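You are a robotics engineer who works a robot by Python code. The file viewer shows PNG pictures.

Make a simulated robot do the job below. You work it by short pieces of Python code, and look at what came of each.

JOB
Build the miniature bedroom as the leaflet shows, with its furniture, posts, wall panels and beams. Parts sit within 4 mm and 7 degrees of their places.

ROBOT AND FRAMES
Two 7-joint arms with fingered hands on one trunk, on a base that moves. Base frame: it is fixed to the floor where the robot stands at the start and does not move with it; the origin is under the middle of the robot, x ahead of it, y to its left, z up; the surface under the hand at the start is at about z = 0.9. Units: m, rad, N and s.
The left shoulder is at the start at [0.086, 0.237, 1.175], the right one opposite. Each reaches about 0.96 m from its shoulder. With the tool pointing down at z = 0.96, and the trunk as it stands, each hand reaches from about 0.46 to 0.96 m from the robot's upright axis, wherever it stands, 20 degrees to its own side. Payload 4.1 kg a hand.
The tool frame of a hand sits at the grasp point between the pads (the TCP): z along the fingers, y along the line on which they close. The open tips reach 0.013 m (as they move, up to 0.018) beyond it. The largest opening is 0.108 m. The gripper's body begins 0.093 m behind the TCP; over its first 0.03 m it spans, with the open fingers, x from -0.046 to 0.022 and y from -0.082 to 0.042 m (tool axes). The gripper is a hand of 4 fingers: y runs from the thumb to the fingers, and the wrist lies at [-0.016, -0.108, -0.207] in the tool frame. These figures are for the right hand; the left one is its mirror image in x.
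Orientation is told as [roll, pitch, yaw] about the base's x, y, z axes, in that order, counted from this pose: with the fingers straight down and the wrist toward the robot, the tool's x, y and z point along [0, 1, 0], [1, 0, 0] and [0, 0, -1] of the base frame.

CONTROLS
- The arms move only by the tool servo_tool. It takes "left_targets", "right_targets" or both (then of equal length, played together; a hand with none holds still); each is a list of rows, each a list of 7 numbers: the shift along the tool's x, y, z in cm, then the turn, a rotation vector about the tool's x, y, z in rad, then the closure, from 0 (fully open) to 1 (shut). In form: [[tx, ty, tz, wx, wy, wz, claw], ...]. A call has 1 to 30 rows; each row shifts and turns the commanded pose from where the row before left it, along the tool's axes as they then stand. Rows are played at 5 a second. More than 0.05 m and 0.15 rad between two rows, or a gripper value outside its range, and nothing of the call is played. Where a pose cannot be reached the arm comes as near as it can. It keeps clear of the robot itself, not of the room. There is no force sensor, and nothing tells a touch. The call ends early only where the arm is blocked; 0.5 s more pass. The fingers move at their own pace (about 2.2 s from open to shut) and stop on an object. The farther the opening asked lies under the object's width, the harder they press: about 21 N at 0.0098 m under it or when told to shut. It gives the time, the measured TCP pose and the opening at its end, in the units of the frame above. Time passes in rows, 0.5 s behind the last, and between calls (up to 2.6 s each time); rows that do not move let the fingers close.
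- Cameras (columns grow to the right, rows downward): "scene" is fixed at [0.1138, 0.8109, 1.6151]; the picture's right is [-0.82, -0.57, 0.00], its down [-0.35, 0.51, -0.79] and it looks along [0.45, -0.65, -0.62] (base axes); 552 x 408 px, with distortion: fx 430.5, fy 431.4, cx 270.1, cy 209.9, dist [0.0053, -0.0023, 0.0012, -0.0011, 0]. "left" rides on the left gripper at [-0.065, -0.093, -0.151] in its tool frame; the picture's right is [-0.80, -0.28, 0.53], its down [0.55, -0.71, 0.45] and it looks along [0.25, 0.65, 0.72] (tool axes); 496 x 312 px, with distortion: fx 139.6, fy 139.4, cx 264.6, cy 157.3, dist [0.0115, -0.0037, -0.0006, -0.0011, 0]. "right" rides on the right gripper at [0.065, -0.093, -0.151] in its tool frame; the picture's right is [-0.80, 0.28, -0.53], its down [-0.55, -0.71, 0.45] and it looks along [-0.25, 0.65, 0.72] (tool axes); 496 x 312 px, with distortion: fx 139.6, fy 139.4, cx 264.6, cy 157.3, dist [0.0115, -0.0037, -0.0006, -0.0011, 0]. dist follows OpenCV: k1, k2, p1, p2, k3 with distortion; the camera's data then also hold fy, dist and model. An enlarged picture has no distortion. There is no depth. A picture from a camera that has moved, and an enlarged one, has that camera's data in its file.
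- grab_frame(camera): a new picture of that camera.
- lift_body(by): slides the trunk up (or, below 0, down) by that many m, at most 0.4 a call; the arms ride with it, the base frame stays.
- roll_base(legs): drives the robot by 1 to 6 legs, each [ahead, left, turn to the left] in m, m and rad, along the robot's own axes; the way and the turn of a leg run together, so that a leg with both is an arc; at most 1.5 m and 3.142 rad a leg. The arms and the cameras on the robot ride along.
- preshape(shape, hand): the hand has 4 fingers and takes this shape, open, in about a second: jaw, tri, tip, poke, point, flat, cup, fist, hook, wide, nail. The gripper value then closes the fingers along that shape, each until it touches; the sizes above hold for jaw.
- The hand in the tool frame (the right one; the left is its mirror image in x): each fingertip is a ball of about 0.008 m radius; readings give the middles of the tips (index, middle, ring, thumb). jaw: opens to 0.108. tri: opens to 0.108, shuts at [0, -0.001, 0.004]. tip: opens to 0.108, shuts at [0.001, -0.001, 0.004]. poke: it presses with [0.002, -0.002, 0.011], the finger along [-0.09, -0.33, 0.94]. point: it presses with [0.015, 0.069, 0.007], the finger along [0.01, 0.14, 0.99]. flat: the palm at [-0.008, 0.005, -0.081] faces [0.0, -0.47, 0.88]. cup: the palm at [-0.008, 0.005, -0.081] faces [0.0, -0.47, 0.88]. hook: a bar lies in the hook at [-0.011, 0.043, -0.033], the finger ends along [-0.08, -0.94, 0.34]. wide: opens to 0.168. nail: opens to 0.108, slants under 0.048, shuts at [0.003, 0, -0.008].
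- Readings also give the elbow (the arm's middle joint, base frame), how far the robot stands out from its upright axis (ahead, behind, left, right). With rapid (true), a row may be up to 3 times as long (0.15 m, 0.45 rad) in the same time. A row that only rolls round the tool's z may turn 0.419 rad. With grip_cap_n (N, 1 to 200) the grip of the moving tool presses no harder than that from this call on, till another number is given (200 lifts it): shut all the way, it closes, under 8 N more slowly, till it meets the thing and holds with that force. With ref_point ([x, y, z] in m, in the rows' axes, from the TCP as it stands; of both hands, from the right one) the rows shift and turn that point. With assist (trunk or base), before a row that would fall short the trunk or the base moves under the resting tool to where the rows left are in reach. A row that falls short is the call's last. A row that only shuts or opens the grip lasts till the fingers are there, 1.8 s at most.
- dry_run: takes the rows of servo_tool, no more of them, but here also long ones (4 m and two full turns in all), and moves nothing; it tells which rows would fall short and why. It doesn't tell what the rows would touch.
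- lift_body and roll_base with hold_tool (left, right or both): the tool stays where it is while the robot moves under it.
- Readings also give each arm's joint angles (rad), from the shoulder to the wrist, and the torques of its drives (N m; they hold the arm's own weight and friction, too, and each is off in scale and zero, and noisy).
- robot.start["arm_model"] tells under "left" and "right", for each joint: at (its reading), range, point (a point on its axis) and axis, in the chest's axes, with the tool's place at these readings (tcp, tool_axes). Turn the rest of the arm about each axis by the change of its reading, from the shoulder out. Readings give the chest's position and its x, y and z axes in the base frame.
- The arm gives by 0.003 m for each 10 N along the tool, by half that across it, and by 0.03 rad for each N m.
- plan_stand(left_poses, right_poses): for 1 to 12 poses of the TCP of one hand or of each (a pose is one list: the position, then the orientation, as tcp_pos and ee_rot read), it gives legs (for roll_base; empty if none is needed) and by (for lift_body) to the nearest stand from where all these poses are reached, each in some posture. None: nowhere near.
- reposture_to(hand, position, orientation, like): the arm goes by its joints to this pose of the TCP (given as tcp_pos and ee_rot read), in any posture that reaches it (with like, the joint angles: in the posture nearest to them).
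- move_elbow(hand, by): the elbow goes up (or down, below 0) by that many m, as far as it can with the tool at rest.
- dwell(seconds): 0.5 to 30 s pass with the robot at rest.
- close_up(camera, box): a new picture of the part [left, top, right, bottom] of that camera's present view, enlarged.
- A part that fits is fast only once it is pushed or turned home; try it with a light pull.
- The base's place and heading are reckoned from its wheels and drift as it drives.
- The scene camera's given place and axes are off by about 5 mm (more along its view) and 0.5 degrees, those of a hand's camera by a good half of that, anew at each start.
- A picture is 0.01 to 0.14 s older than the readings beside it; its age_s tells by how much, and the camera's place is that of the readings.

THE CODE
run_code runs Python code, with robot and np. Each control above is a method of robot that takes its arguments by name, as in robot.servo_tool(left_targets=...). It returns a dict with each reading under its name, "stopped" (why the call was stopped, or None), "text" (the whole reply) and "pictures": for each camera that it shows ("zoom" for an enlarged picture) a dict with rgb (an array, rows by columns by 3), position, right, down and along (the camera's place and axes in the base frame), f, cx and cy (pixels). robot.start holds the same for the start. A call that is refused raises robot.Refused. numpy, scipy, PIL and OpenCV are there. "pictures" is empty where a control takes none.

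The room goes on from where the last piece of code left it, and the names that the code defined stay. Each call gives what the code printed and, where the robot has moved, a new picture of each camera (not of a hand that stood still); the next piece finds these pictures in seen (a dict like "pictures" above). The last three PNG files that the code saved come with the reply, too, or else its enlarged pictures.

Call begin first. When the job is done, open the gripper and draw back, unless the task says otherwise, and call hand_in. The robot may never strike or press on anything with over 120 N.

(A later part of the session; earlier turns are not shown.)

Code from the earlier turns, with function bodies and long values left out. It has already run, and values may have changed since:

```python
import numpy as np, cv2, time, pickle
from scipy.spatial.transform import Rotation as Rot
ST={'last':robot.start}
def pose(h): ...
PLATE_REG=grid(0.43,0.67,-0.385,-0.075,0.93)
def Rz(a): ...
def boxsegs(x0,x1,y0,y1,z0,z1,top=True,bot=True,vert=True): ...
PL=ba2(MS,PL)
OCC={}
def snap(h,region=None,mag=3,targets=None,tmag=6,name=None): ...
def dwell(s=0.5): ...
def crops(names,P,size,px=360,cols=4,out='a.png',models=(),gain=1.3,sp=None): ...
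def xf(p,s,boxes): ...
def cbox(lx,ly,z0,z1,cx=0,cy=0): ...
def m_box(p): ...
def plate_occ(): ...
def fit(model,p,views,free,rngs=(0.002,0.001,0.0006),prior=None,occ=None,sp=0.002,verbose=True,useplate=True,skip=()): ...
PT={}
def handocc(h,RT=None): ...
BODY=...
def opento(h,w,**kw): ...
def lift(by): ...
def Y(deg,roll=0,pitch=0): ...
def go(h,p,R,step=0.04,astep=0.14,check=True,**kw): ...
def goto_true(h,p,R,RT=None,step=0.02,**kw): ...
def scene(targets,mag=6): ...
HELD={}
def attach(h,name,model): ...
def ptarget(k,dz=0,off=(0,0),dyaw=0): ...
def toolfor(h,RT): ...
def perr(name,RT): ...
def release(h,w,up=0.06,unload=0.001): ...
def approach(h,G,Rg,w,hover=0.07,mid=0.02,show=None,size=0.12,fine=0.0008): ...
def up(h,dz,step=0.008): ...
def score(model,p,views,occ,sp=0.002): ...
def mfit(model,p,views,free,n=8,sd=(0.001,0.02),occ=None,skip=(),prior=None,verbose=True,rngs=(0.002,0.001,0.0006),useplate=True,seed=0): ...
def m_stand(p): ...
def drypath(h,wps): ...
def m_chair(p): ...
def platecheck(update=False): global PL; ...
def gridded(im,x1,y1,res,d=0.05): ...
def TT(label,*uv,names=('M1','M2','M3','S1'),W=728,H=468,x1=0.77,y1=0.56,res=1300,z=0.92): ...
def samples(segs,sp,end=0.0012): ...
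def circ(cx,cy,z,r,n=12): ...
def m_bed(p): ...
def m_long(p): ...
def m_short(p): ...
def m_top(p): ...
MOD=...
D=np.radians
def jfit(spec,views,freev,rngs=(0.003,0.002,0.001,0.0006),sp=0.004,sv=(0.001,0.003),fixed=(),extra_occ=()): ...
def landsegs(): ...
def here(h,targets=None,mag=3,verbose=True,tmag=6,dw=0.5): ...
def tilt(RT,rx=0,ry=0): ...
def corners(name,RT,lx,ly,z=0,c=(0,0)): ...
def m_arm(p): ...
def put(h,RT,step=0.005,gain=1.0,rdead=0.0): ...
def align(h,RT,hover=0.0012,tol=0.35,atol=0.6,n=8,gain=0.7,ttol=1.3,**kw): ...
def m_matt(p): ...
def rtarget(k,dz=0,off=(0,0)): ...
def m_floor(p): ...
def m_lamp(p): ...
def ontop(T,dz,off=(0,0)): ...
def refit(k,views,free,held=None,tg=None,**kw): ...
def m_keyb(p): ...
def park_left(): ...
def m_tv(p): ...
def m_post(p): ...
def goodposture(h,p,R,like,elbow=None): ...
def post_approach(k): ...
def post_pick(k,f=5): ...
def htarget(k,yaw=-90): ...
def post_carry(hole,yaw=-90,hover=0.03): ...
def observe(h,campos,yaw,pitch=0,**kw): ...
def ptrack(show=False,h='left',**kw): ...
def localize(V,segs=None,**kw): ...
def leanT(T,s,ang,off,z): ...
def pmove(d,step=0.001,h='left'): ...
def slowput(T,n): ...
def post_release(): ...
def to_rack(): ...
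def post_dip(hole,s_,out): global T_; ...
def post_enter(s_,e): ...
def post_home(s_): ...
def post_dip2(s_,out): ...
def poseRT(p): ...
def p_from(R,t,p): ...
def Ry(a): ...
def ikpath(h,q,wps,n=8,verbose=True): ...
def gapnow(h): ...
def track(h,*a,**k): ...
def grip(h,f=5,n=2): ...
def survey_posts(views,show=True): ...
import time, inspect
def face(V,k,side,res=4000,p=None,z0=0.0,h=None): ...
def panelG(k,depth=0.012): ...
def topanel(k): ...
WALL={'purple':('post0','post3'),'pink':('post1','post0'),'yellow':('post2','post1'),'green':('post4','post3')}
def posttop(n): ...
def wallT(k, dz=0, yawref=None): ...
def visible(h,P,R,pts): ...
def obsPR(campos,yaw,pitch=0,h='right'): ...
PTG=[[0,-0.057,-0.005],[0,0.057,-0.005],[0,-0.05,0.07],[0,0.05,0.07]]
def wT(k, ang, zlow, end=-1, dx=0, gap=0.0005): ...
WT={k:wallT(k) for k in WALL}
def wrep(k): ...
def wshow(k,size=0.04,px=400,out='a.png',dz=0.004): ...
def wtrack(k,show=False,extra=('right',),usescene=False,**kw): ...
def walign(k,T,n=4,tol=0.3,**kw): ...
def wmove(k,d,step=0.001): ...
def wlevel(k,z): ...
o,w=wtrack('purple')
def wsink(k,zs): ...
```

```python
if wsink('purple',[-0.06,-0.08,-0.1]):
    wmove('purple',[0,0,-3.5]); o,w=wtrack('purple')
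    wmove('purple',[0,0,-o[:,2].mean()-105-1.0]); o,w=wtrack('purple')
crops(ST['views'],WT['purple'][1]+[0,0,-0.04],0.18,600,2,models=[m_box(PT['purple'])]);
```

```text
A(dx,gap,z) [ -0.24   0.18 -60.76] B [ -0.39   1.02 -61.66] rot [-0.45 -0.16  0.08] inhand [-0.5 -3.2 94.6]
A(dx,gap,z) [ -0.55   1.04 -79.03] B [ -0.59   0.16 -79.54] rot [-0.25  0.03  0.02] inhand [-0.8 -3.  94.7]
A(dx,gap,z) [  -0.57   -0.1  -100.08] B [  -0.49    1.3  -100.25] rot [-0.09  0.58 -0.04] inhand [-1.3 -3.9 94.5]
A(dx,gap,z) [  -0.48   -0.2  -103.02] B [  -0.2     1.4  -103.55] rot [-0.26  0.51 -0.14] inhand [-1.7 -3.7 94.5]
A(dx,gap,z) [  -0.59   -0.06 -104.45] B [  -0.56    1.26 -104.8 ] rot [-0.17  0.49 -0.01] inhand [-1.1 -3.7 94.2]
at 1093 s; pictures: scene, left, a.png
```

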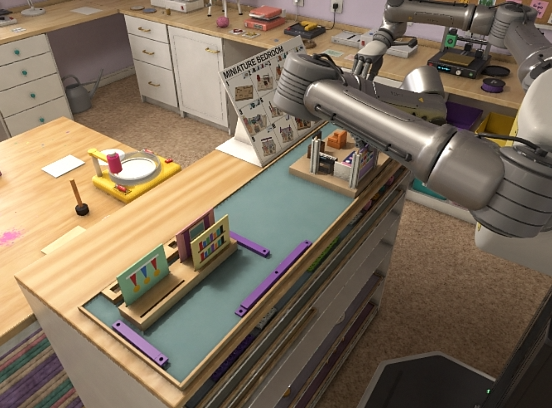

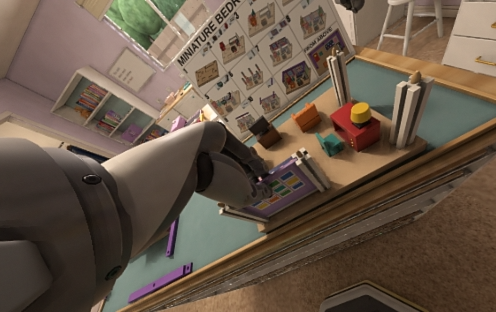

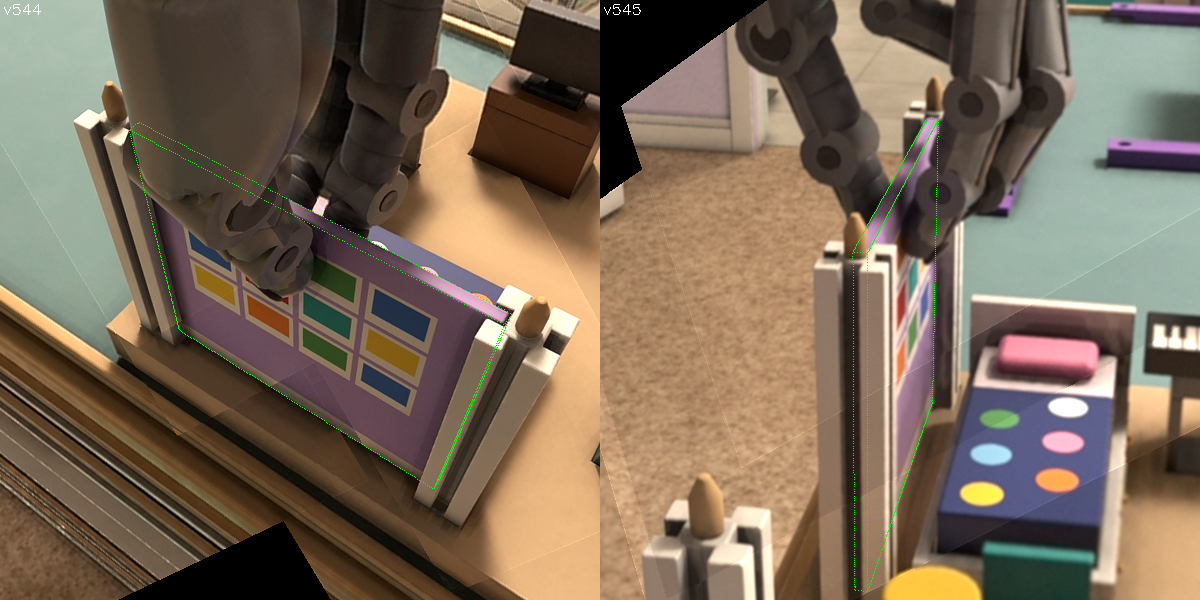

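```python
wmove('purple',[0,0,-1.2]); o,w=wtrack('purple')
release('left',0.018,up=0.06,unload=0.0005)
def wcheck(k):
    tg=[posttop(n) for n in WALL[k]]+[WT[k][1]+[0,0,-0.09]]
    here('left',tg,verbose=False); V=snap('right',PLATE_REG,4,tg); V['poly']=BODY['right']; oc=[handocc('left'),handocc('right')]; localize(V,occ=oc,verbose=False)
    views=[ST['left_V'],V]; ST['views']=views
    PT[k]=mfit(m_box,PT[k],views,'x y z yaw rx ry'.split(),3,(0.0005,0.005),occ=oc,skip=(k,),verbose=False); OCC[k]=m_box(PT[k])[1][0]
    perr(k,wlevel(k,-0.105)); survey_posts(views)
    crops(views,WT[k][1]+[0,0,-0.04],0.18,600,2,models=[m_box(PT[k])])
wcheck('purple')
```

```text
A(dx,gap,z) [  -0.59    0.26 -104.44] B [  -0.57    0.94 -104.5 ] rot [-0.03  0.68 -0.01] inhand [-0.6 -4.3 93.7]
  ERR mm [-0.58 -0.62  0.43] deg [-0.06  0.06  0.06]
NM foot [ -0.03  -0.62 -15.92] top [  0.04  -0.16 104.88] yaw -0.8
NR foot [  0.06  -0.41 -15.84] top [  0.08  -0.11 104.96] yaw -0.0
FR foot [ -0.2   -0.08 -15.71] top [ -0.21  -0.07 105.09] yaw 0.3
NL foot [ -0.27  -0.11 -15.88] top [ -0.13   0.04 104.92] yaw -1.1
FL foot [  0.03  -0.01 -15.71] top [ -0.59  -0.86 105.08] yaw -2.5
at 1099 s; pictures: scene, left, a.png
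```

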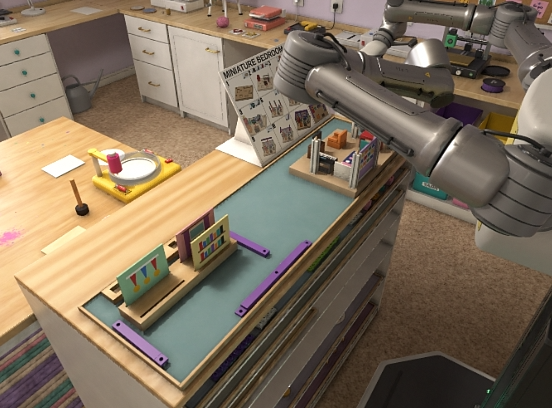

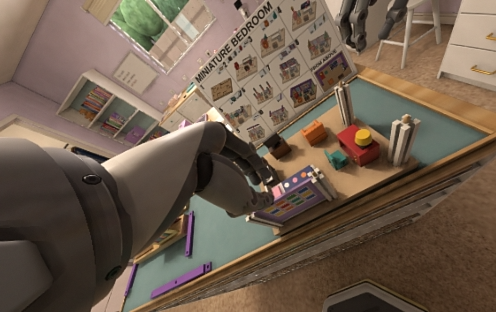

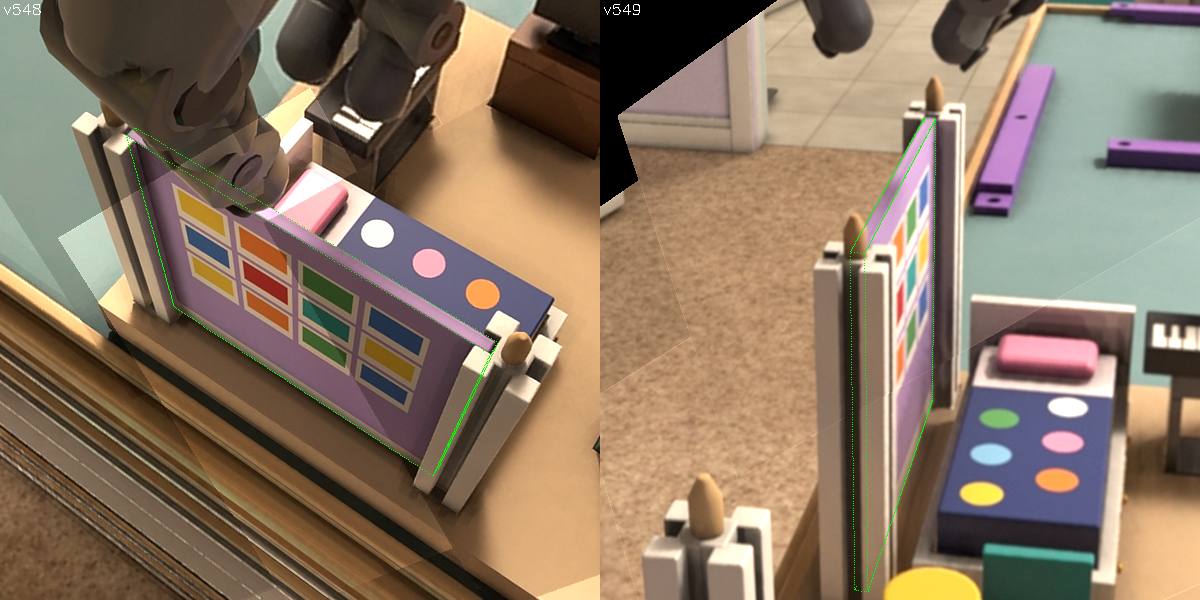

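```python
def to_panel(k):
    p,R=pose('left'); go('left',[p[0],p[1],1.14],R,verbose=False); go('left',[0.53,0.05,1.15],Y(-10),verbose=False); go('left',[0.60,0.28,1.12],Y(-2),verbose=False)
    G,Rg=panelG(k); approach('left',G,Rg,0.017,hover=0.06,mid=0.025,show=[MOD[k](PT[k])],size=0.16)
to_panel('pink')
```

```text
q [1.881, 0.34, -1.361, 2.162, 1.211, -1.714, 2.169]
   q [1.669, 0.981, -1.335, 2.419, 1.136, -1.459, 1.684]
   q [1.438, 1.485, -1.367, 2.309, 1.094, -1.131, 1.271]
left at [0.6532 0.3162 1.0692] err mm [2.6243 0.8102 2.2457] rot err [-0.0032 -0.0039  0.0053] w 0.0162 t 1104.9
   q [1.333, 1.417, -1.4, 2.117, 1.011, -1.005, 1.189]
mid err [-0.4382  0.0778 23.1446]
err [-0.7283 -1.1757  0.7615] [-0.4808  0.2766 -0.1636]
err [0.2994 0.6947 0.0479] [-0.1615 -0.0857 -0.1673]
at 1110 s; pictures: scene, left, a.png
```

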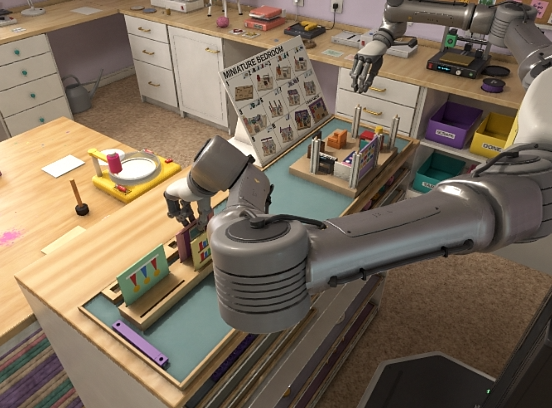

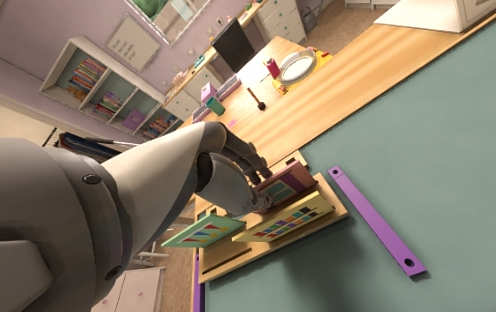

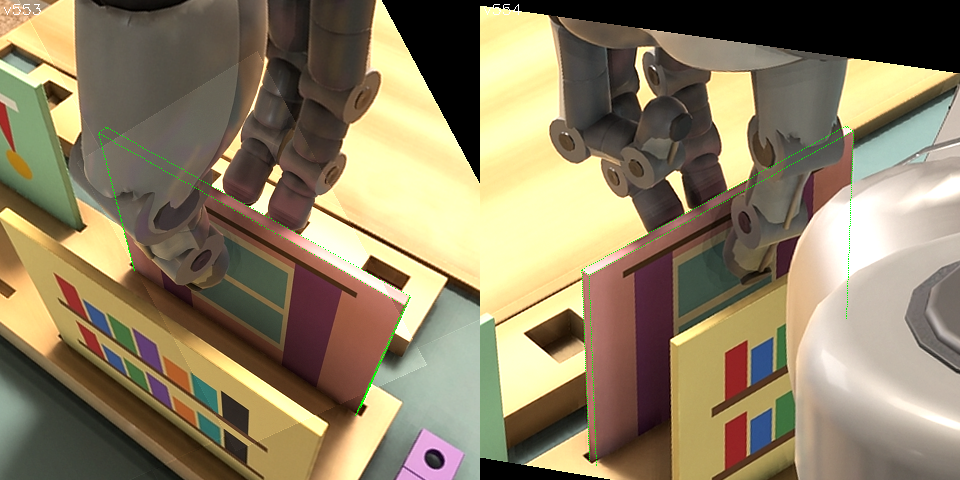

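```python
HP=0.1037
def panel_pick(k):
    topanel(k); OCC.pop(k); attach('left',k,m_box); HELD['left']['targets']=PTG
    grip('left',8); up('left',0.009,0.003); up('left',0.031,0.005)
    track('left',size=0.16,dz=0.05,usescene=False,sd=(0.002,0.03),n=10)
panel_pick('pink')
```

```text
grip w 0.0 [[-11.5, 5.4, 5.0], [8.9, 6.9, 3.7], [27.8, -4.3, -71.1], [-1.0, -10.2, 3.7]]
  scores [211, 173, 170, 149, 143, 139, 123, 106, 102, 97]
231:0.24
  x=644.36(0.35) y=315.37(0.09) z=947.70(1.01) yaw=-2.27(0.08) rx=0.17(0.07) ry=0.07(0.15)
  in-hand t [-1.5113 -6.4019 98.4769] change [-1.0444 -5.1503  3.1296]
at 1115 s; pictures: scene, left, a.png
```

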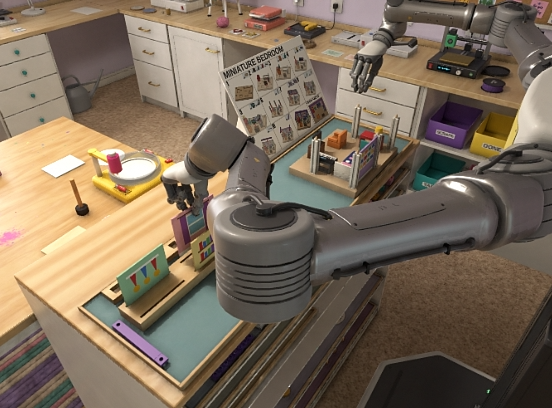

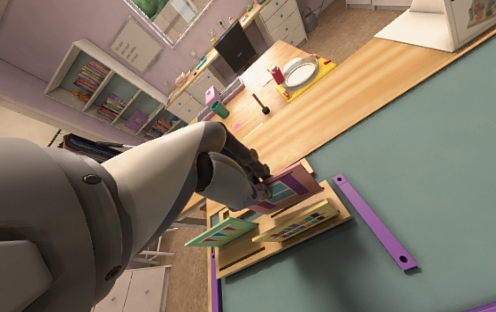

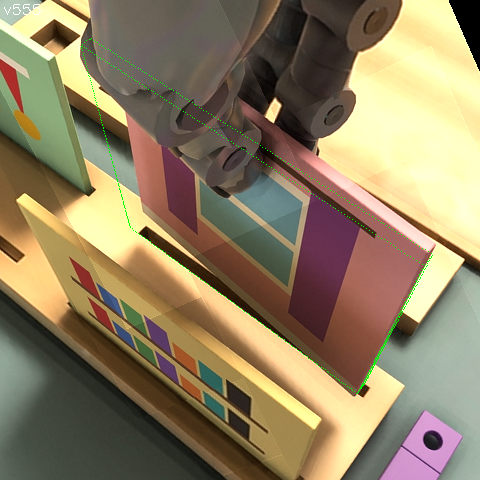

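```python
def relock(k,h='left',usescene=True,extra=(),dz=0.05,size=0.16):
    H=HELD[h]; model=H['model']; R,t=ST[h+'_RT']; Rp,tp=poseRT(PT[k]); tg=[tp+Rp@np.array(x) for x in H['targets']]
    views=[ST[h+'_V']]+([scene(tg)] if usescene else []); oc=[handocc(h,(R,t))]+[o for n,o in OCC.items()]
    best=[]; rng=np.random.default_rng(0)
    for yw in (-9,-6,-3,0,3,6,9):
        for ry in (-4,0,4):
            Rn=H['R0']@Rot.from_rotvec([0,D(ry),D(yw)]).as_matrix(); tn=H['t0']+H['R0']@H['piv']-Rn@H['piv']
            q=p_from(R@Rn,t+R@tn,PT[k]); q=fit(model,q,views,'x y z yaw rx ry'.split(),(0.003,0.002,0.001,0.0006),{a:(q[a],0.002) for a in 'xyz'},oc,0.004,False)
            best.append((score(model,q,views,oc),q))
    best.sort(key=lambda b:-b[0]); print([int(b[0]) for b in best[:8]]); PT[k]=best[0][1]; Rp,tp=poseRT(PT[k]); H.update(R=R.T@Rp,t=R.T@(tp-t))
    print('inhand',H['t']*1000,np.degrees(Rot.from_matrix(H['R0'].T@H['R']).as_rotvec())); crops(views,tp+Rp@[0,0,dz],size,560,2,models=[model(PT[k])])
HELD['left'].update(R0=Y(0).T@np.eye(3),t0=np.array([-0.0005,-0.002,0.095]),piv=np.array([0,0,0.092]))
relock('pink'); dwell(1); print(np.round(np.array(ST['last']['left_fingertips'])*1000,1))
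```

```text
[576, 575, 374, 318, 312, 309, 300, 291]
inhand [-1.9228 -4.2432 94.8384] [-0.764   2.1506 -5.4142]
[[-10.7   4.5   5.6]
 [  8.5   8.1   3.7]
 [ 27.8  -4.3 -71.1]
 [ -1.2  -9.2   3.6]]
at 1116 s; pictures: scene, a.png
```

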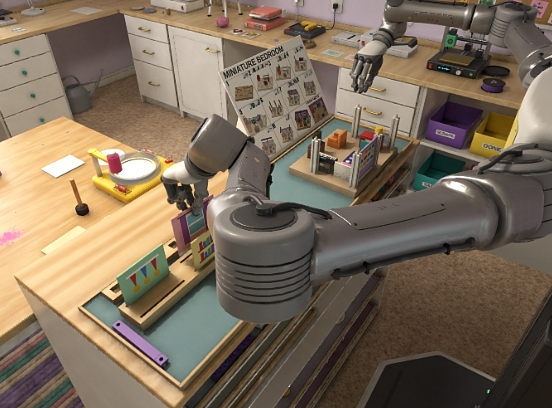

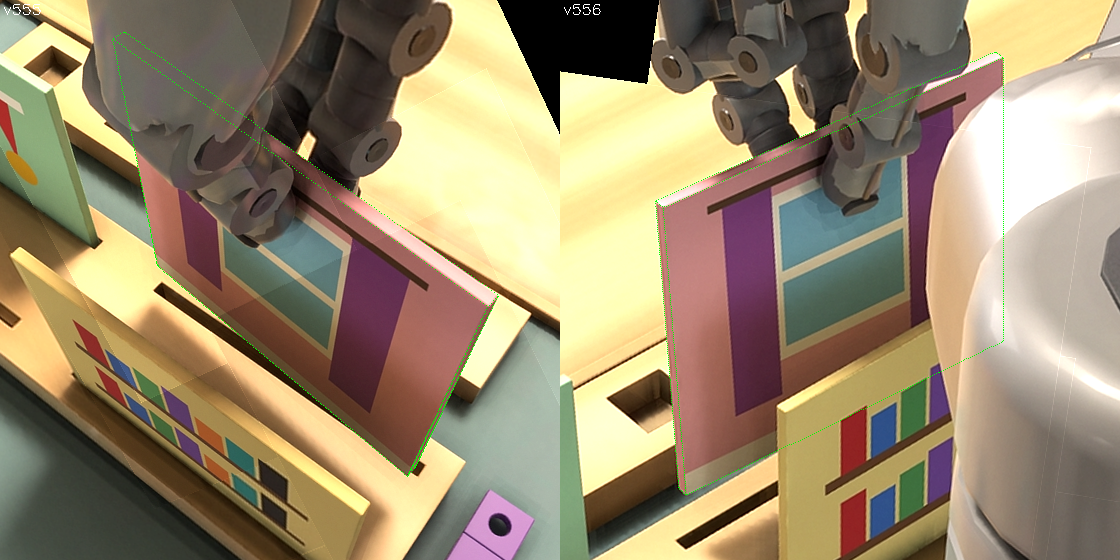

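```python
def inh(h='left'): H=HELD[h]; print('   inhand',(H['t']*1000).round(1),np.degrees(Rot.from_matrix(Y(0)@H['R']).as_rotvec()).round(1))
for i in range(2):
    dwell(2); track('left',size=0.16,dz=0.05,usescene=True,n=4,verbose=False,show=(i==1)); inh(); print(np.round(np.array(ST['last']['left_fingertips'])*1000,1).tolist())
```

```text
inhand [-2.7 -4.6 94.5] [-1.2  2.2 -6.6]
[[-10.7, 4.5, 5.6], [8.5, 8.1, 3.7], [27.8, -4.3, -71.1], [-1.2, -9.2, 3.6]]
   inhand [-0.4 -5.  94.7] [ 0.1  2.5 -5.6]
[[-9.2, 5.2, 5.1], [8.5, 8.1, 3.7], [27.8, -4.3, -71.1], [-1.2, -9.2, 3.6]]
at 1121 s; pictures: scene, a.png
```

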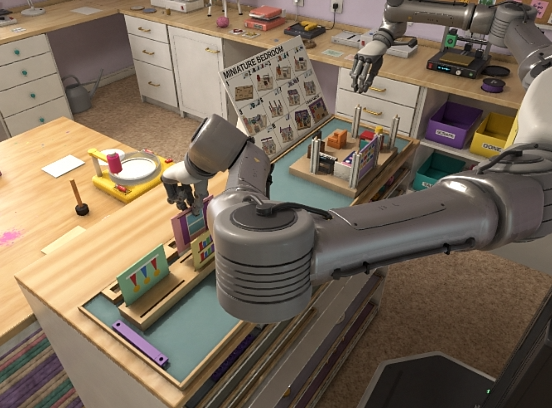

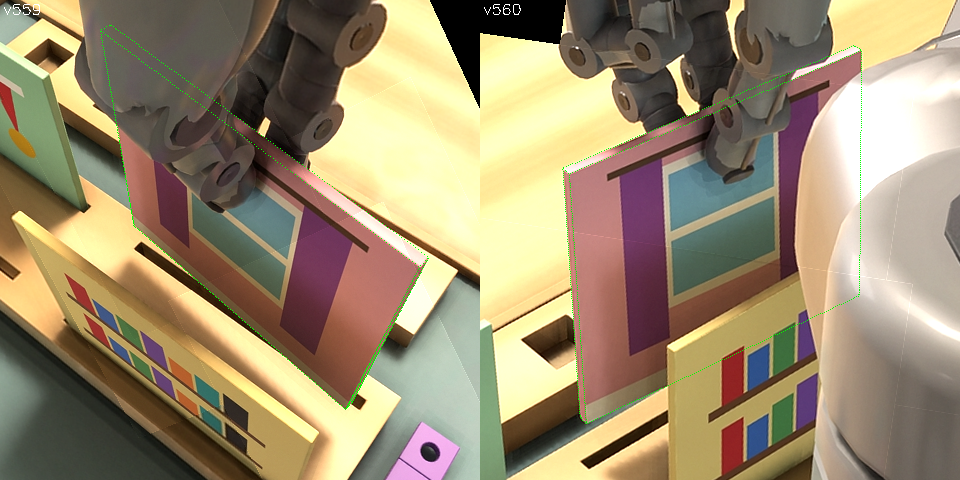

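```python
for i in range(6):
    track('left',size=0.16,dz=0.05,usescene=True,n=3,verbose=False,show=False); inh(); print(ST['last']['time_s'],np.round(np.array(ST['last']['left_fingertips'])*1000,1).tolist())
print(ST['last']['text'])
```

```text
inhand [ 1.2 -5.3 95. ] [ 1.1  2.9 -5. ]
1121.8 [[-9.2, 5.2, 5.1], [8.5, 8.1, 3.7], [27.8, -4.3, -71.1], [-1.2, -9.2, 3.6]]
   inhand [ 1.3 -5.2 95.1] [ 1.2  2.9 -5. ]
1122.3 [[-9.2, 5.2, 5.1], [8.5, 8.1, 3.7], [27.8, -4.3, -71.1], [-1.2, -9.2, 3.6]]
   inhand [ 1.3 -5.2 95.1] [ 1.2  2.9 -5. ]
1122.8 [[-9.2, 5.2, 5.1], [8.5, 8.1, 3.7], [27.8, -4.3, -71.1], [-1.2, -9.2, 3.6]]
   inhand [ 1.3 -5.2 95.1] [ 1.2  2.9 -5. ]
1123.3 [[-9.2, 5.2, 5.1], [8.5, 8.1, 3.7], [27.8, -4.3, -71.1], [-1.2, -9.2, 3.6]]
   inhand [ 1.3 -5.2 95.1] [ 1.2  2.9 -5. ]
1123.8 [[-9.2, 5.2, 5.1], [8.5, 8.1, 3.7], [27.8, -4.3, -71.1], [-1.2, -9.2, 3.6]]
   inhand [ 0.  -5.3 95. ] [ 0.4  2.8 -6.1]
1124.3 [[-10.1, 5.3, 5.7], [8.5, 8.1, 3.7], [27.8, -4.3, -71.1], [-1.2, -9.2, 3.6]]
time_s: 1124.3
left_tcp_pos: [0.6509, 0.3163, 1.047]
left_ee_rot: [0.005, 0.003, -0.041]
left_gripper_width: 0.0
left_shape: tri
left_fingertips: [[-0.0101, 0.0053, 0.0057], [0.0085, 0.0081, 0.0037], [0.0278, -0.0043, -0.0711], [-0.0012, -0.0092, 0.0036]]
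left_joint angles: [1.279, 1.398, -1.405, 2.11, 0.951, -0.988, 1.204]
left_joint torques: [17.55, 9.0, 9.86, -0.91, -1.36, 0.27, 0.0]
left_elbow: [0.2871, 0.5601, 1.3031]
right_tcp_pos: [0.6009, -0.4384, 1.0632]
right_ee_rot: [0.003, -0.316, 1.388]
right_gripper_width: 0.0255
right_shape: tri
right_fingertips: [[0.0091, 0.0203, 0.0051], [-0.0101, 0.0203, 0.0043], [-0.0269, -0.0077, -0.0598], [-0.0007, -0.0225, 0.0032]]
right_joint angles: [0.969, 1.457, -0.908, 1.388, 2.555, -1.302, -1.363]
right_joint torques: [17.3, 15.48, 10.59, 1.83, 0.53, -0.04, -0.19]
right_elbow: [0.2451, -0.5867, 1.275]
trunk travel left (down, up): [-0.749, 0.191]
robot x, y, heading: [-0.0025, 0.0006, -0.001]
stands out: [0.705, 0.289, 0.641, 0.66]
chest position: [0.0035, -0.0014, 1.245]
chest axes: [[1.0, 0.0, -0.0039], [0.0, 1.0, 0.0005], [0.0039, -0.0005, 1.0]]
at 1124 s; pictures: scene, 6156_zoom.png, 6157_zoom.png, 6158_zoom.png
```

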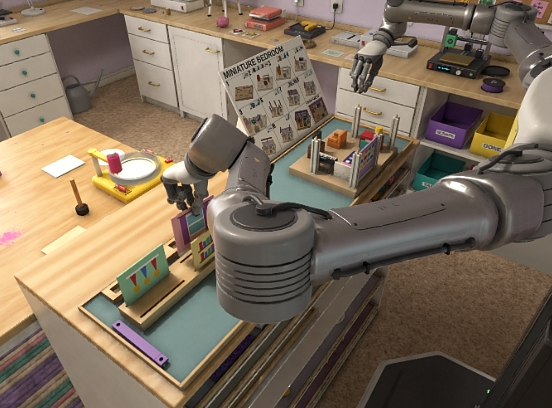

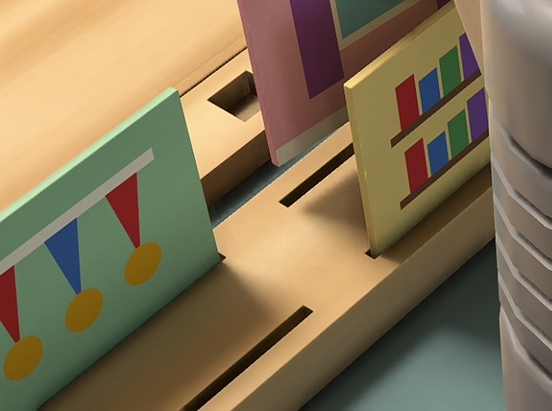

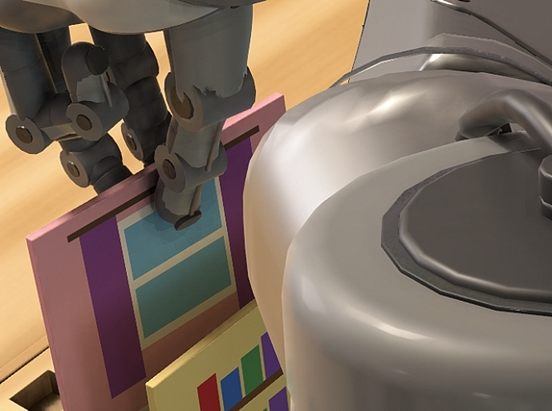

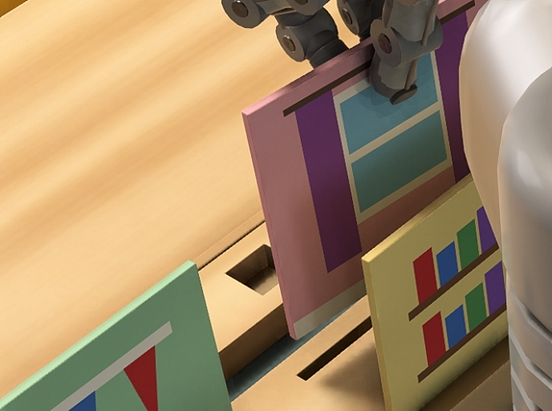

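```python
def watch(n=10,dt=1.0,h='left'):
    last=None
    for i in range(n):
        dwell(dt); f=np.round(np.array(ST['last'][h+'_fingertips'])*1000,1)[[0,1,3]].tolist()
        if f!=last: print(ST['last']['time_s'],f)
        last=f
    print('end',ST['last']['time_s'])
watch(14)
track('left',size=0.16,dz=0.05,usescene=True,n=6,verbose=False,show=True); inh()
```

```text
1125.3 [[-10.1, 5.3, 5.7], [8.5, 8.1, 3.7], [-1.2, -9.2, 3.6]]
1136.3 [[-10.5, 4.0, 5.3], [8.5, 8.1, 3.7], [-1.3, -9.5, 4.1]]
1138.3 [[-8.6, 4.6, 5.3], [9.9, 7.6, 4.1], [-1.3, -9.5, 4.1]]
end 1138.3
   inhand [-0.1 -4.7 98.3] [-0.3  1.7 -7.9]
at 1139 s; pictures: scene, a.png
```

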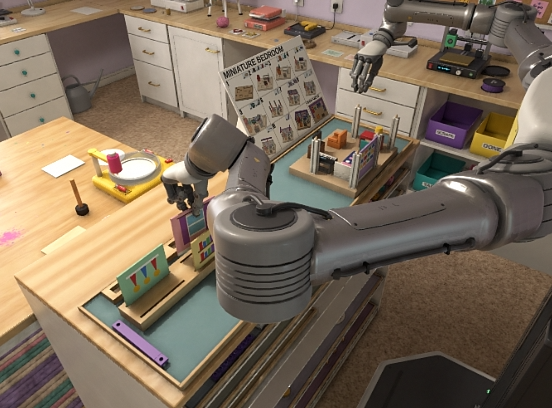

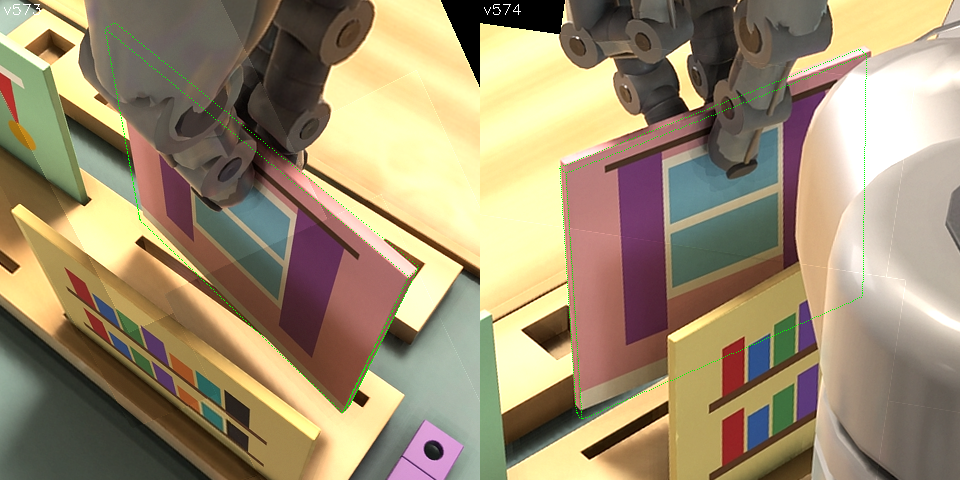

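```python
relock('pink')
SLOT={'pink':(Rz(-0.0413),np.array([0.64975,0.3154,0.9334]))}
put('left',ontop(SLOT['pink'],0.008),step=0.004)
track('left',size=0.16,dz=0.03,usescene=True,n=8,sd=(0.001,0.03),verbose=False,show=True); inh(); perr('pink',SLOT['pink']); corners('pink',SLOT['pink'],0.004,0.115);
```

```text
[548, 303, 297, 294, 261, 257, 254, 246]
inhand [-0.6157 -4.568  95.8179] [-0.2605  1.316  -9.381 ]
   inhand [ 1.7 -3.8 95.1] [  1.3   0.7 -10. ]
  ERR mm [1.93 1.63 9.61] deg [ 1.49 -0.86 -0.39]
  corners(++,-+,+-,--) [[2.3, 1.6, 11.1], [2.3, 1.6, 11.1], [1.5, 1.6, 8.1], [1.5, 1.7, 8.1]]
at 1140 s; pictures: scene, left, a.png
```

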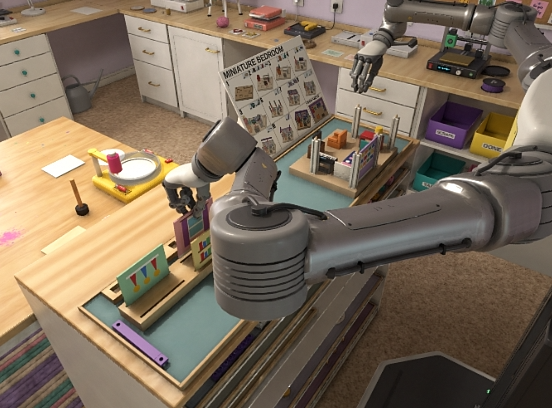

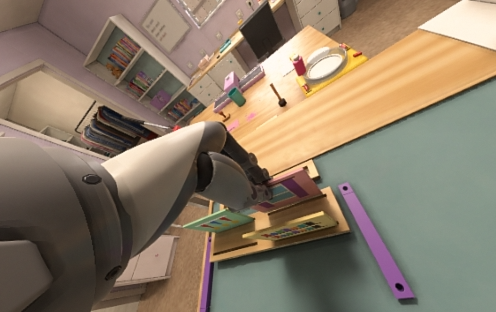

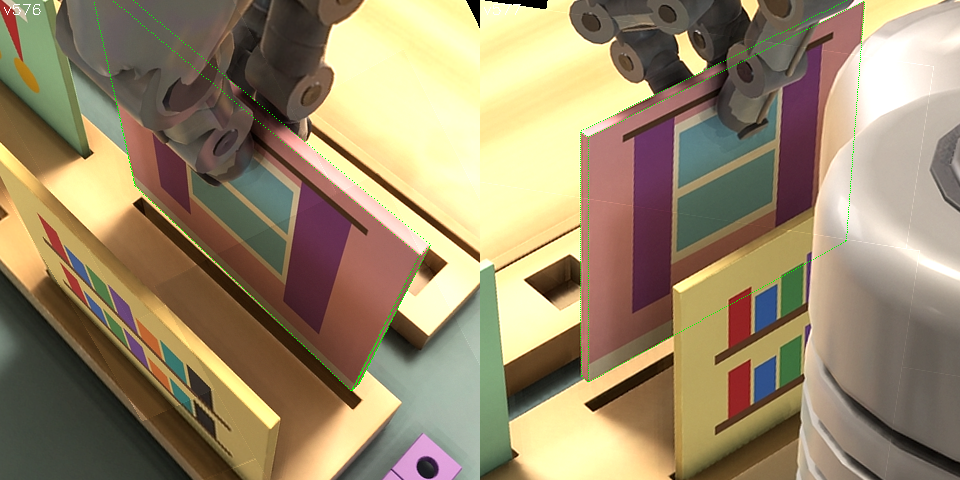

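```python
def st(show=False):
    track('left',size=0.16,dz=0.03,usescene=True,n=6,sd=(0.001,0.03),verbose=False,show=show); inh(); e,w=perr('pink',SLOT['pink']); return e,w
put('left',ontop(SLOT['pink'],0.003),step=0.004); e,w=st()
for i in range(2):
    if abs(e[0])+abs(w[2])<1.0 and abs(e[1])<1.5: break
    put('left',ontop(SLOT['pink'],0.002),step=0.004,gain=0.9); e,w=st()
if abs(e[0])+abs(w[2])<1.0 and abs(e[1])<1.5:
    put('left',ontop(SLOT['pink'],-0.004),step=0.003,rdead=0.01); e,w=st()
    if e[2]<-2.5: put('left',ontop(SLOT['pink'],-0.0218),step=0.004,rdead=0.01); e,w=st()
crops(ST['views'],SLOT['pink'][1]+[0,0,0.03],0.16,480,2,models=[m_box(PT['pink'])]);
```

```text
inhand [ 1.7 -3.8 95. ] [ 1.3  0.7 -9.9]
  ERR mm [-0.27  0.4   3.16] deg [ 0.17 -0.19  0.18]
   inhand [ 2.1 -4.6 95.3] [ 1.6  1.5 -9.5]
  ERR mm [-0.23  0.6  -4.04] deg [0.3  0.69 0.56]
   inhand [ 1.8 -4.3 95.1] [ 1.4  1.6 -9.4]
  ERR mm [ -0.16   0.27 -21.75] deg [0.06 0.09 0.56]
at 1145 s; pictures: scene, left, a.png
```

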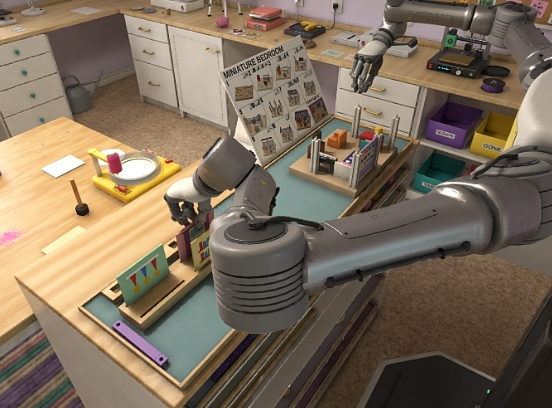

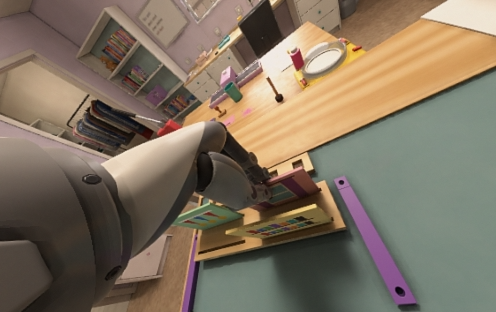

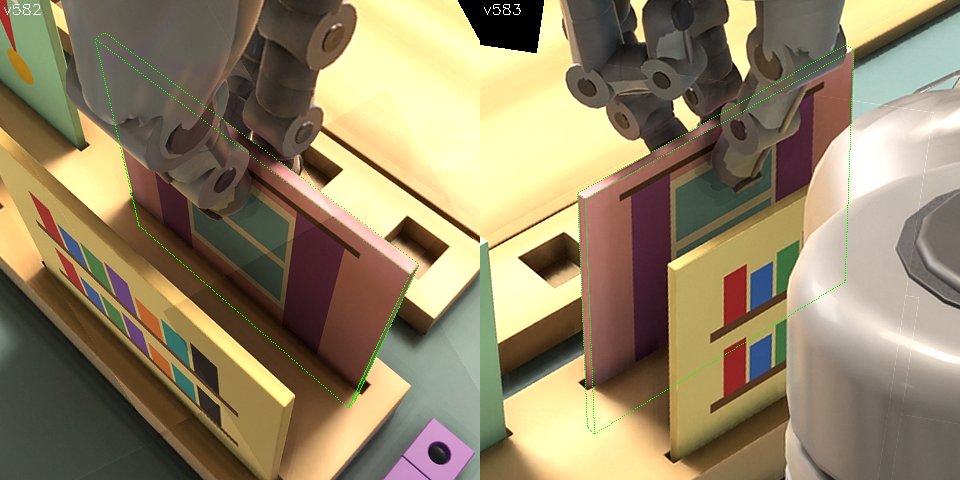

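```python
opento('left',0.017); HELD.pop('left')
def reapproach(k,depth=0.012,dx=0.0):
    p=PT[k]; R,t=poseRT(p); G=t+R@[dx,0,p['h']-depth+0.0036]; Rg=Y(np.degrees(p['yaw']))
    for i in range(3):
        R0_,t0=ST['left_RT']; goto_true('left',t0+(G-t0)*(1 if i==0 else 0.8),Rg,step=0.003)
        R,t=here('left',[G+[0,-0.05,0],G+[0,0.05,0]],verbose=False)
        if i==0:
            V=scene([G+[0,0,-0.03]]); PT[k]=fit(m_box,PT[k],[ST['left_V'],V],'x y yaw ry'.split(),occ=[handocc('left')]); p=PT[k]; Rp,tp=poseRT(p); G=tp+Rp@[dx,0,p['h']-depth+0.0036]; Rg=Y(np.degrees(p['yaw']))
        print('err',(t-G)*1000,np.degrees(Rot.from_matrix(R@Rg.T).as_rotvec()))
        if np.abs(t-G).max()<0.0007: break
reapproach('pink',dx=0.0005)
attach('left','pink',m_box); HELD['left']['targets']=PTG; inh(); grip('left',8); watch(4)
up('left',0.009,0.003); watch(3)
```

```text
141:0.17 138:0.09
  x=649.86(0.22) y=315.31(0.04) yaw=-2.13(0.07) ry=-0.06(0.13)
err [ 0.46   -0.4645  0.1565] [-0.02    0.0723  0.3741]
   inhand [ 0.6 -0.8 95.5] [ 0.1 -0.1 -0.4]
grip w 0.0 [[-8.5, 5.6, 6.1], [9.6, 6.1, 4.7], [27.4, -4.6, -70.9], [-2.0, -10.3, 2.8]]
1151.8 [[-8.5, 5.6, 6.1], [9.3, 6.8, 3.9], [-2.0, -10.3, 2.8]]
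1153.8 [[-8.5, 5.6, 6.1], [8.6, 6.6, 3.9], [-2.0, -10.3, 2.8]]
end 1154.8
1156.9 [[-8.5, 5.6, 6.1], [8.6, 6.6, 3.9], [-2.0, -10.3, 2.8]]
end 1158.9
at 1159 s; pictures: scene, left, 6284_zoom.png, 6285_zoom.png, 6288_zoom.png
```

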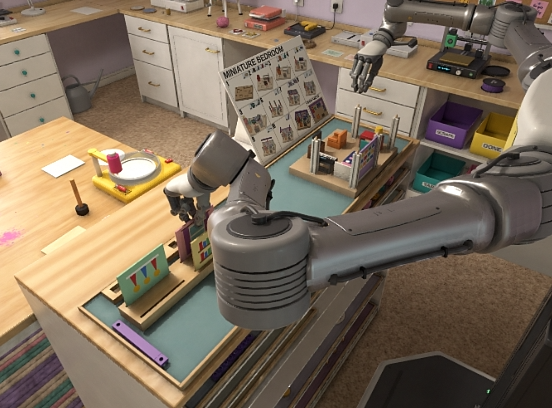

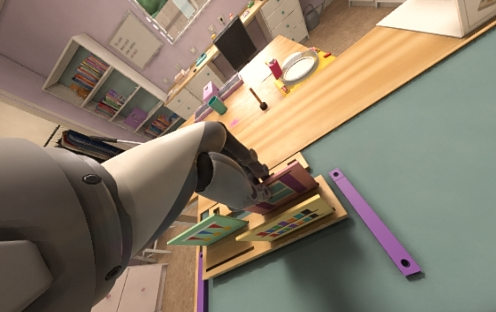

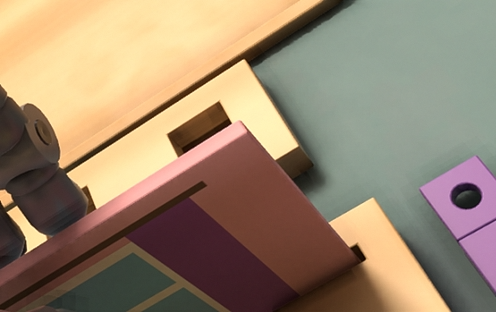

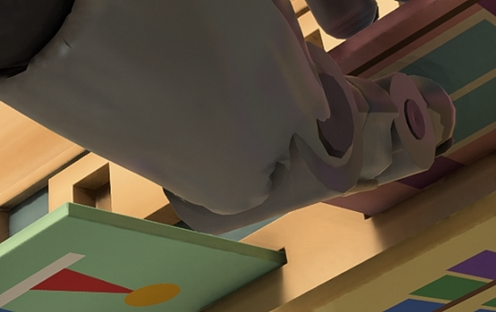

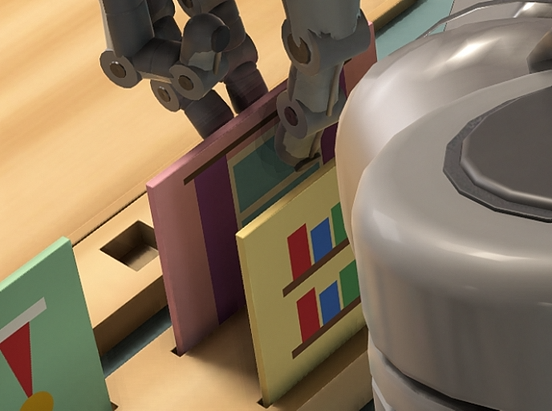

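```python
up('left',0.018,0.004)
for i in range(4):
    track('left',size=0.16,dz=0.05,usescene=True,n=8,sd=(0.0015,0.04),verbose=False,show=(i==3)); inh(); watch(2)
```

```text
inhand [-1.1 -4.5 98.3] [-0.7  0.1 -2.7]
1161.9 [[-9.2, 4.9, 4.5], [9.6, 6.4, 5.0], [-2.0, -10.3, 2.8]]
end 1162.9
   inhand [ -1.4  -8.  100.2] [-1.4  3.8 -2.2]
1164.4 [[-9.2, 4.9, 4.5], [9.3, 7.5, 3.5], [-2.0, -10.3, 2.8]]
end 1165.4
   inhand [ -1.3 -10.8 106.7] [-1.   4.8 -4.2]
1166.9 [[-9.2, 4.9, 4.5], [9.3, 7.5, 3.5], [-2.0, -10.3, 2.8]]
end 1167.9
   inhand [ -1.4 -10.9 106.8] [-1.   4.8 -4.2]
1169.4 [[-9.2, 4.9, 4.5], [9.3, 7.5, 3.5], [-2.0, -10.3, 2.8]]
end 1170.4
at 1170 s; pictures: scene, left, a.png
```

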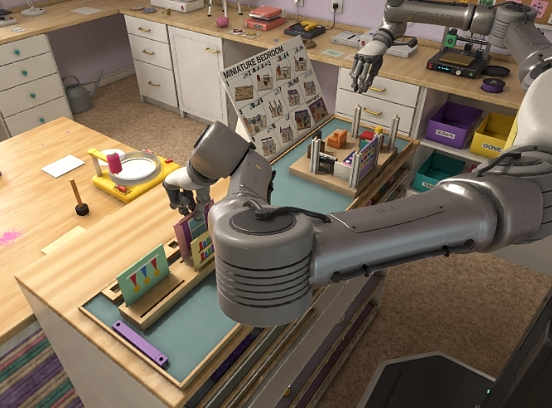

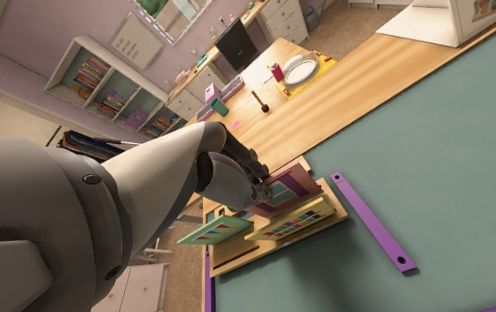

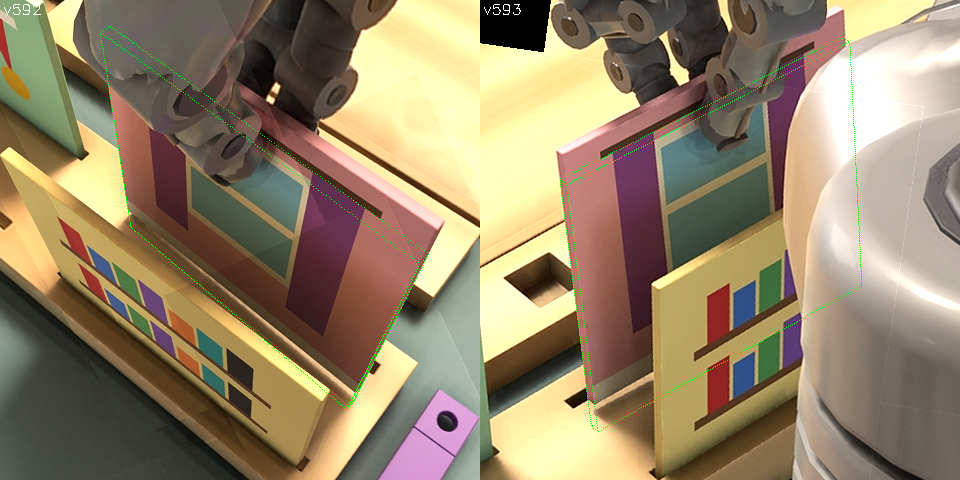

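```python
PRINT={'pink':[(-0.0437,0.0437,-0.0090,-0.0065),(-0.039,-0.023,-0.0850,-0.0090),(0.023,0.039,-0.0850,-0.0090)],
       'yellow':[(-0.0437,0.0437,-0.0392,-0.0355),(-0.0437,0.0437,-0.0704,-0.0667)],'green':[],'purple':[]}
def mk_panel(k):
    def model(p):
        b=cbox(p['lx'],p['ly'],0,p['h']); s=boxsegs(*b)
        for sx in(-1,1):
            x=sx*(p['lx']/2+0.0004)
            s+=[[[x,-0.052,p.get('hs',0.0078)],[x,0.052,p.get('hs',0.0078)]]]
            for y0,y1,z0,z1 in PRINT[k]:
                z0+=p['h']; z1+=p['h']
                if y1-y0>z1-z0: s+=[[[x,y0,z],[x,y1,z]] for z in(z0,z1)]
                else: s+=[[[x,y,z0],[x,y,z1]] for y in(y0,y1)]
        return xf(p,s,[b])
    return model
def plock(k,views,yws=(-9,-6,-3,0,3),rys=(-2,1,4,7),rxs=(0,),h='left'):
    H=HELD[h]; model=H['model']; R,t=ST[h+'_RT']; oc=[handocc(h,(R,t)),handocc('right')]; oc2=oc+[o for n,o in OCC.items()]+[plate_occ()]; best=[]
    for yw in yws:
      for ry in rys:
        for rx in rxs:
            Rn=Y(0).T@Rot.from_rotvec([D(rx),D(ry),D(yw)]).as_matrix(); tn=H['pin']-Rn@[0,0,0.0915]
            q=p_from(R@Rn,t+R@tn,PT[k]); q=fit(model,q,views,'x y z yaw rx ry'.split(),(0.003,0.002,0.001,0.0006),{a:(q[a],0.002 if a!='z' else 0.0007) for a in 'xyz'},oc,0.004,False)
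            best.append((score(model,q,views,oc2),q))
    best.sort(key=lambda b:-b[0]); print([int(b[0]) for b in best[:8]])
    PT[k]=fit(model,best[0][1],views,'x y z yaw rx ry'.split(),(0.0006,0.0006),None,oc,0.0015,False); Rp,tp=poseRT(PT[k]); H.update(R=R.T@Rp,t=R.T@(tp-t)); inh()
    print('   pin',((H['t']+H['R']@[0,0,0.0915])*1000).round(1))
HELD['left'].update(model=mk_panel('pink'),pin=np.array([0,-0.002,0.0036]))
t0=time.time(); plock('pink',ST['views']); print(time.time()-t0)
Rp,tp=poseRT(PT['pink']); crops(ST['views'],tp+Rp@[0,0,0.05],0.16,640,2,models=[HELD['left']['model'](PT['pink'])]);
```

```text
[813, 813, 813, 810, 526, 524, 482, 443]
   inhand [-1.1 -8.8 94.6] [-1.1  4.8 -3.1]
   pin [ 0.4 -1.2  3.4]
9.417281150817871
at 1170 s; pictures: a.png
```

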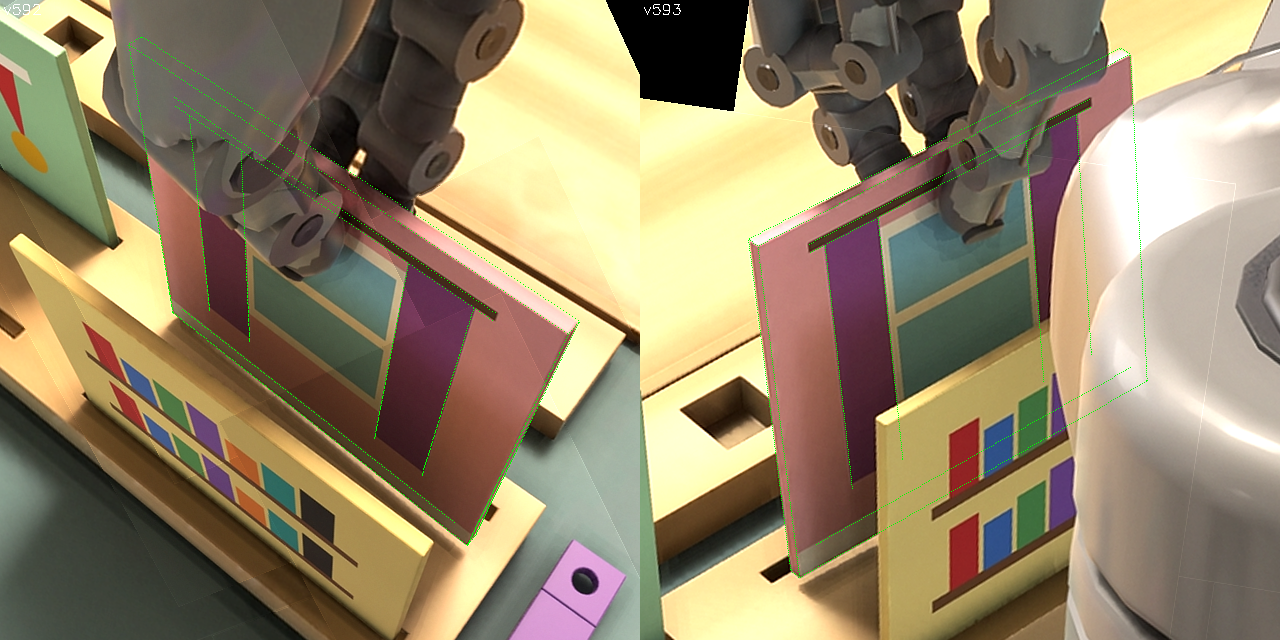

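```python
def pinpos(): H=HELD['left']; return H['t']+H['R']@[0,0,0.0915]
def ptrk(k,tg=None,extra=('right',),usescene=False):
    H=HELD['left']; keep=(H['R'].copy(),H['t'].copy()); w0=np.degrees(Rot.from_matrix(Y(0)@H['R']).as_rotvec())
    track('left',show=False,verbose=False,usescene=usescene,extra=extra,targets=tg,n=4,sd=(0.001,0.015))
    oc=[handocc('left',ST['left_RT']),handocc('right')]+list(OCC.values())+[plate_occ()]; s=score(H['model'],PT[k],ST['views'],oc)
    if np.abs(pinpos()-H['pin']).max()>0.0018 or s<0.75*H.get('sc',0):
        print('relock',int(s),(pinpos()*1000).round(1)); plock(k,ST['views'],w0[2]+np.array([-3,0,3]),w0[1]+np.array([-3,0,3]),(w0[0],)); s=score(H['model'],PT[k],ST['views'],oc)
    H['sc']=s; H['pin']=0.5*H['pin']+0.5*pinpos(); return s
def wtrack(k,show=False,extra=('right',),usescene=False,**kw):
    Rp,tp=ST['left_RT'][0]@HELD['left']['R'],ST['left_RT'][1]+ST['left_RT'][0]@HELD['left']['t']
    tg=[Rp.T@(posttop(n)+[0,0,0.004]-tp) for n in WALL[k]]+[[0,-0.045,0.075],[0,0.045,0.075],[0,0,0.01]]
    s=ptrk(k,tg,extra,usescene); print('s%d'%s,end=' '); o=wrep(k)
    if show: wshow(k,**kw)
    return o
def pshow(k,px=600):
    Rp,tp=poseRT(PT[k]); crops(ST['views'],tp+Rp@[0,0,0.035],0.18,px,len(ST['views']),models=[HELD['left']['model'](PT[k])])
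HELD['left']['pin']=pinpos()
PT['post4'].update(x=ptarget('FL')[1][0],y=ptarget('FL')[1][1],rx=0.,ry=0.,yaw=PL['yaw']-D(1.7)); OCC['post4']=m_post(PT['post4'])[1][0]
up('left',0.05,0.006); up('left',0.07,0.012)
T=wlevel('pink',0.04); p,R=toolfor('left',T); print(p)
go('left',[0.57,0.24,p[2]],R,step=0.02); go('left',[0.52,0.04,p[2]],R,step=0.02); ST['left_RT']=(R,np.array([0.52,0.04,p[2]]))
ptrk('pink',extra=()); inh(); pshow('pink',480); print(drypath('left',[(p,R)]))
```

```text
[ 0.4533 -0.2904  1.1714]
left at [0.5706 0.238  1.1697] err mm [ 0.6   -2.    -1.738] rot err [ 0.0033 -0.0022  0.0027] w 0.0 t 1176.1
   q [1.504, 1.436, -1.286, 2.447, 1.059, -1.339, 1.477]
left at [0.5204 0.0409 1.1745] err mm [0.4   0.9   3.062] rot err [-0.0028  0.0037 -0.0028] w 0.0 t 1178.8
   q [1.733, 0.904, -1.3, 2.454, 1.162, -1.677, 1.927]
   inhand [-0.6 -8.9 95.6] [-0.8  5.2 -4.8]
every row is in reach
at 1179 s; pictures: scene, left, a.png
```

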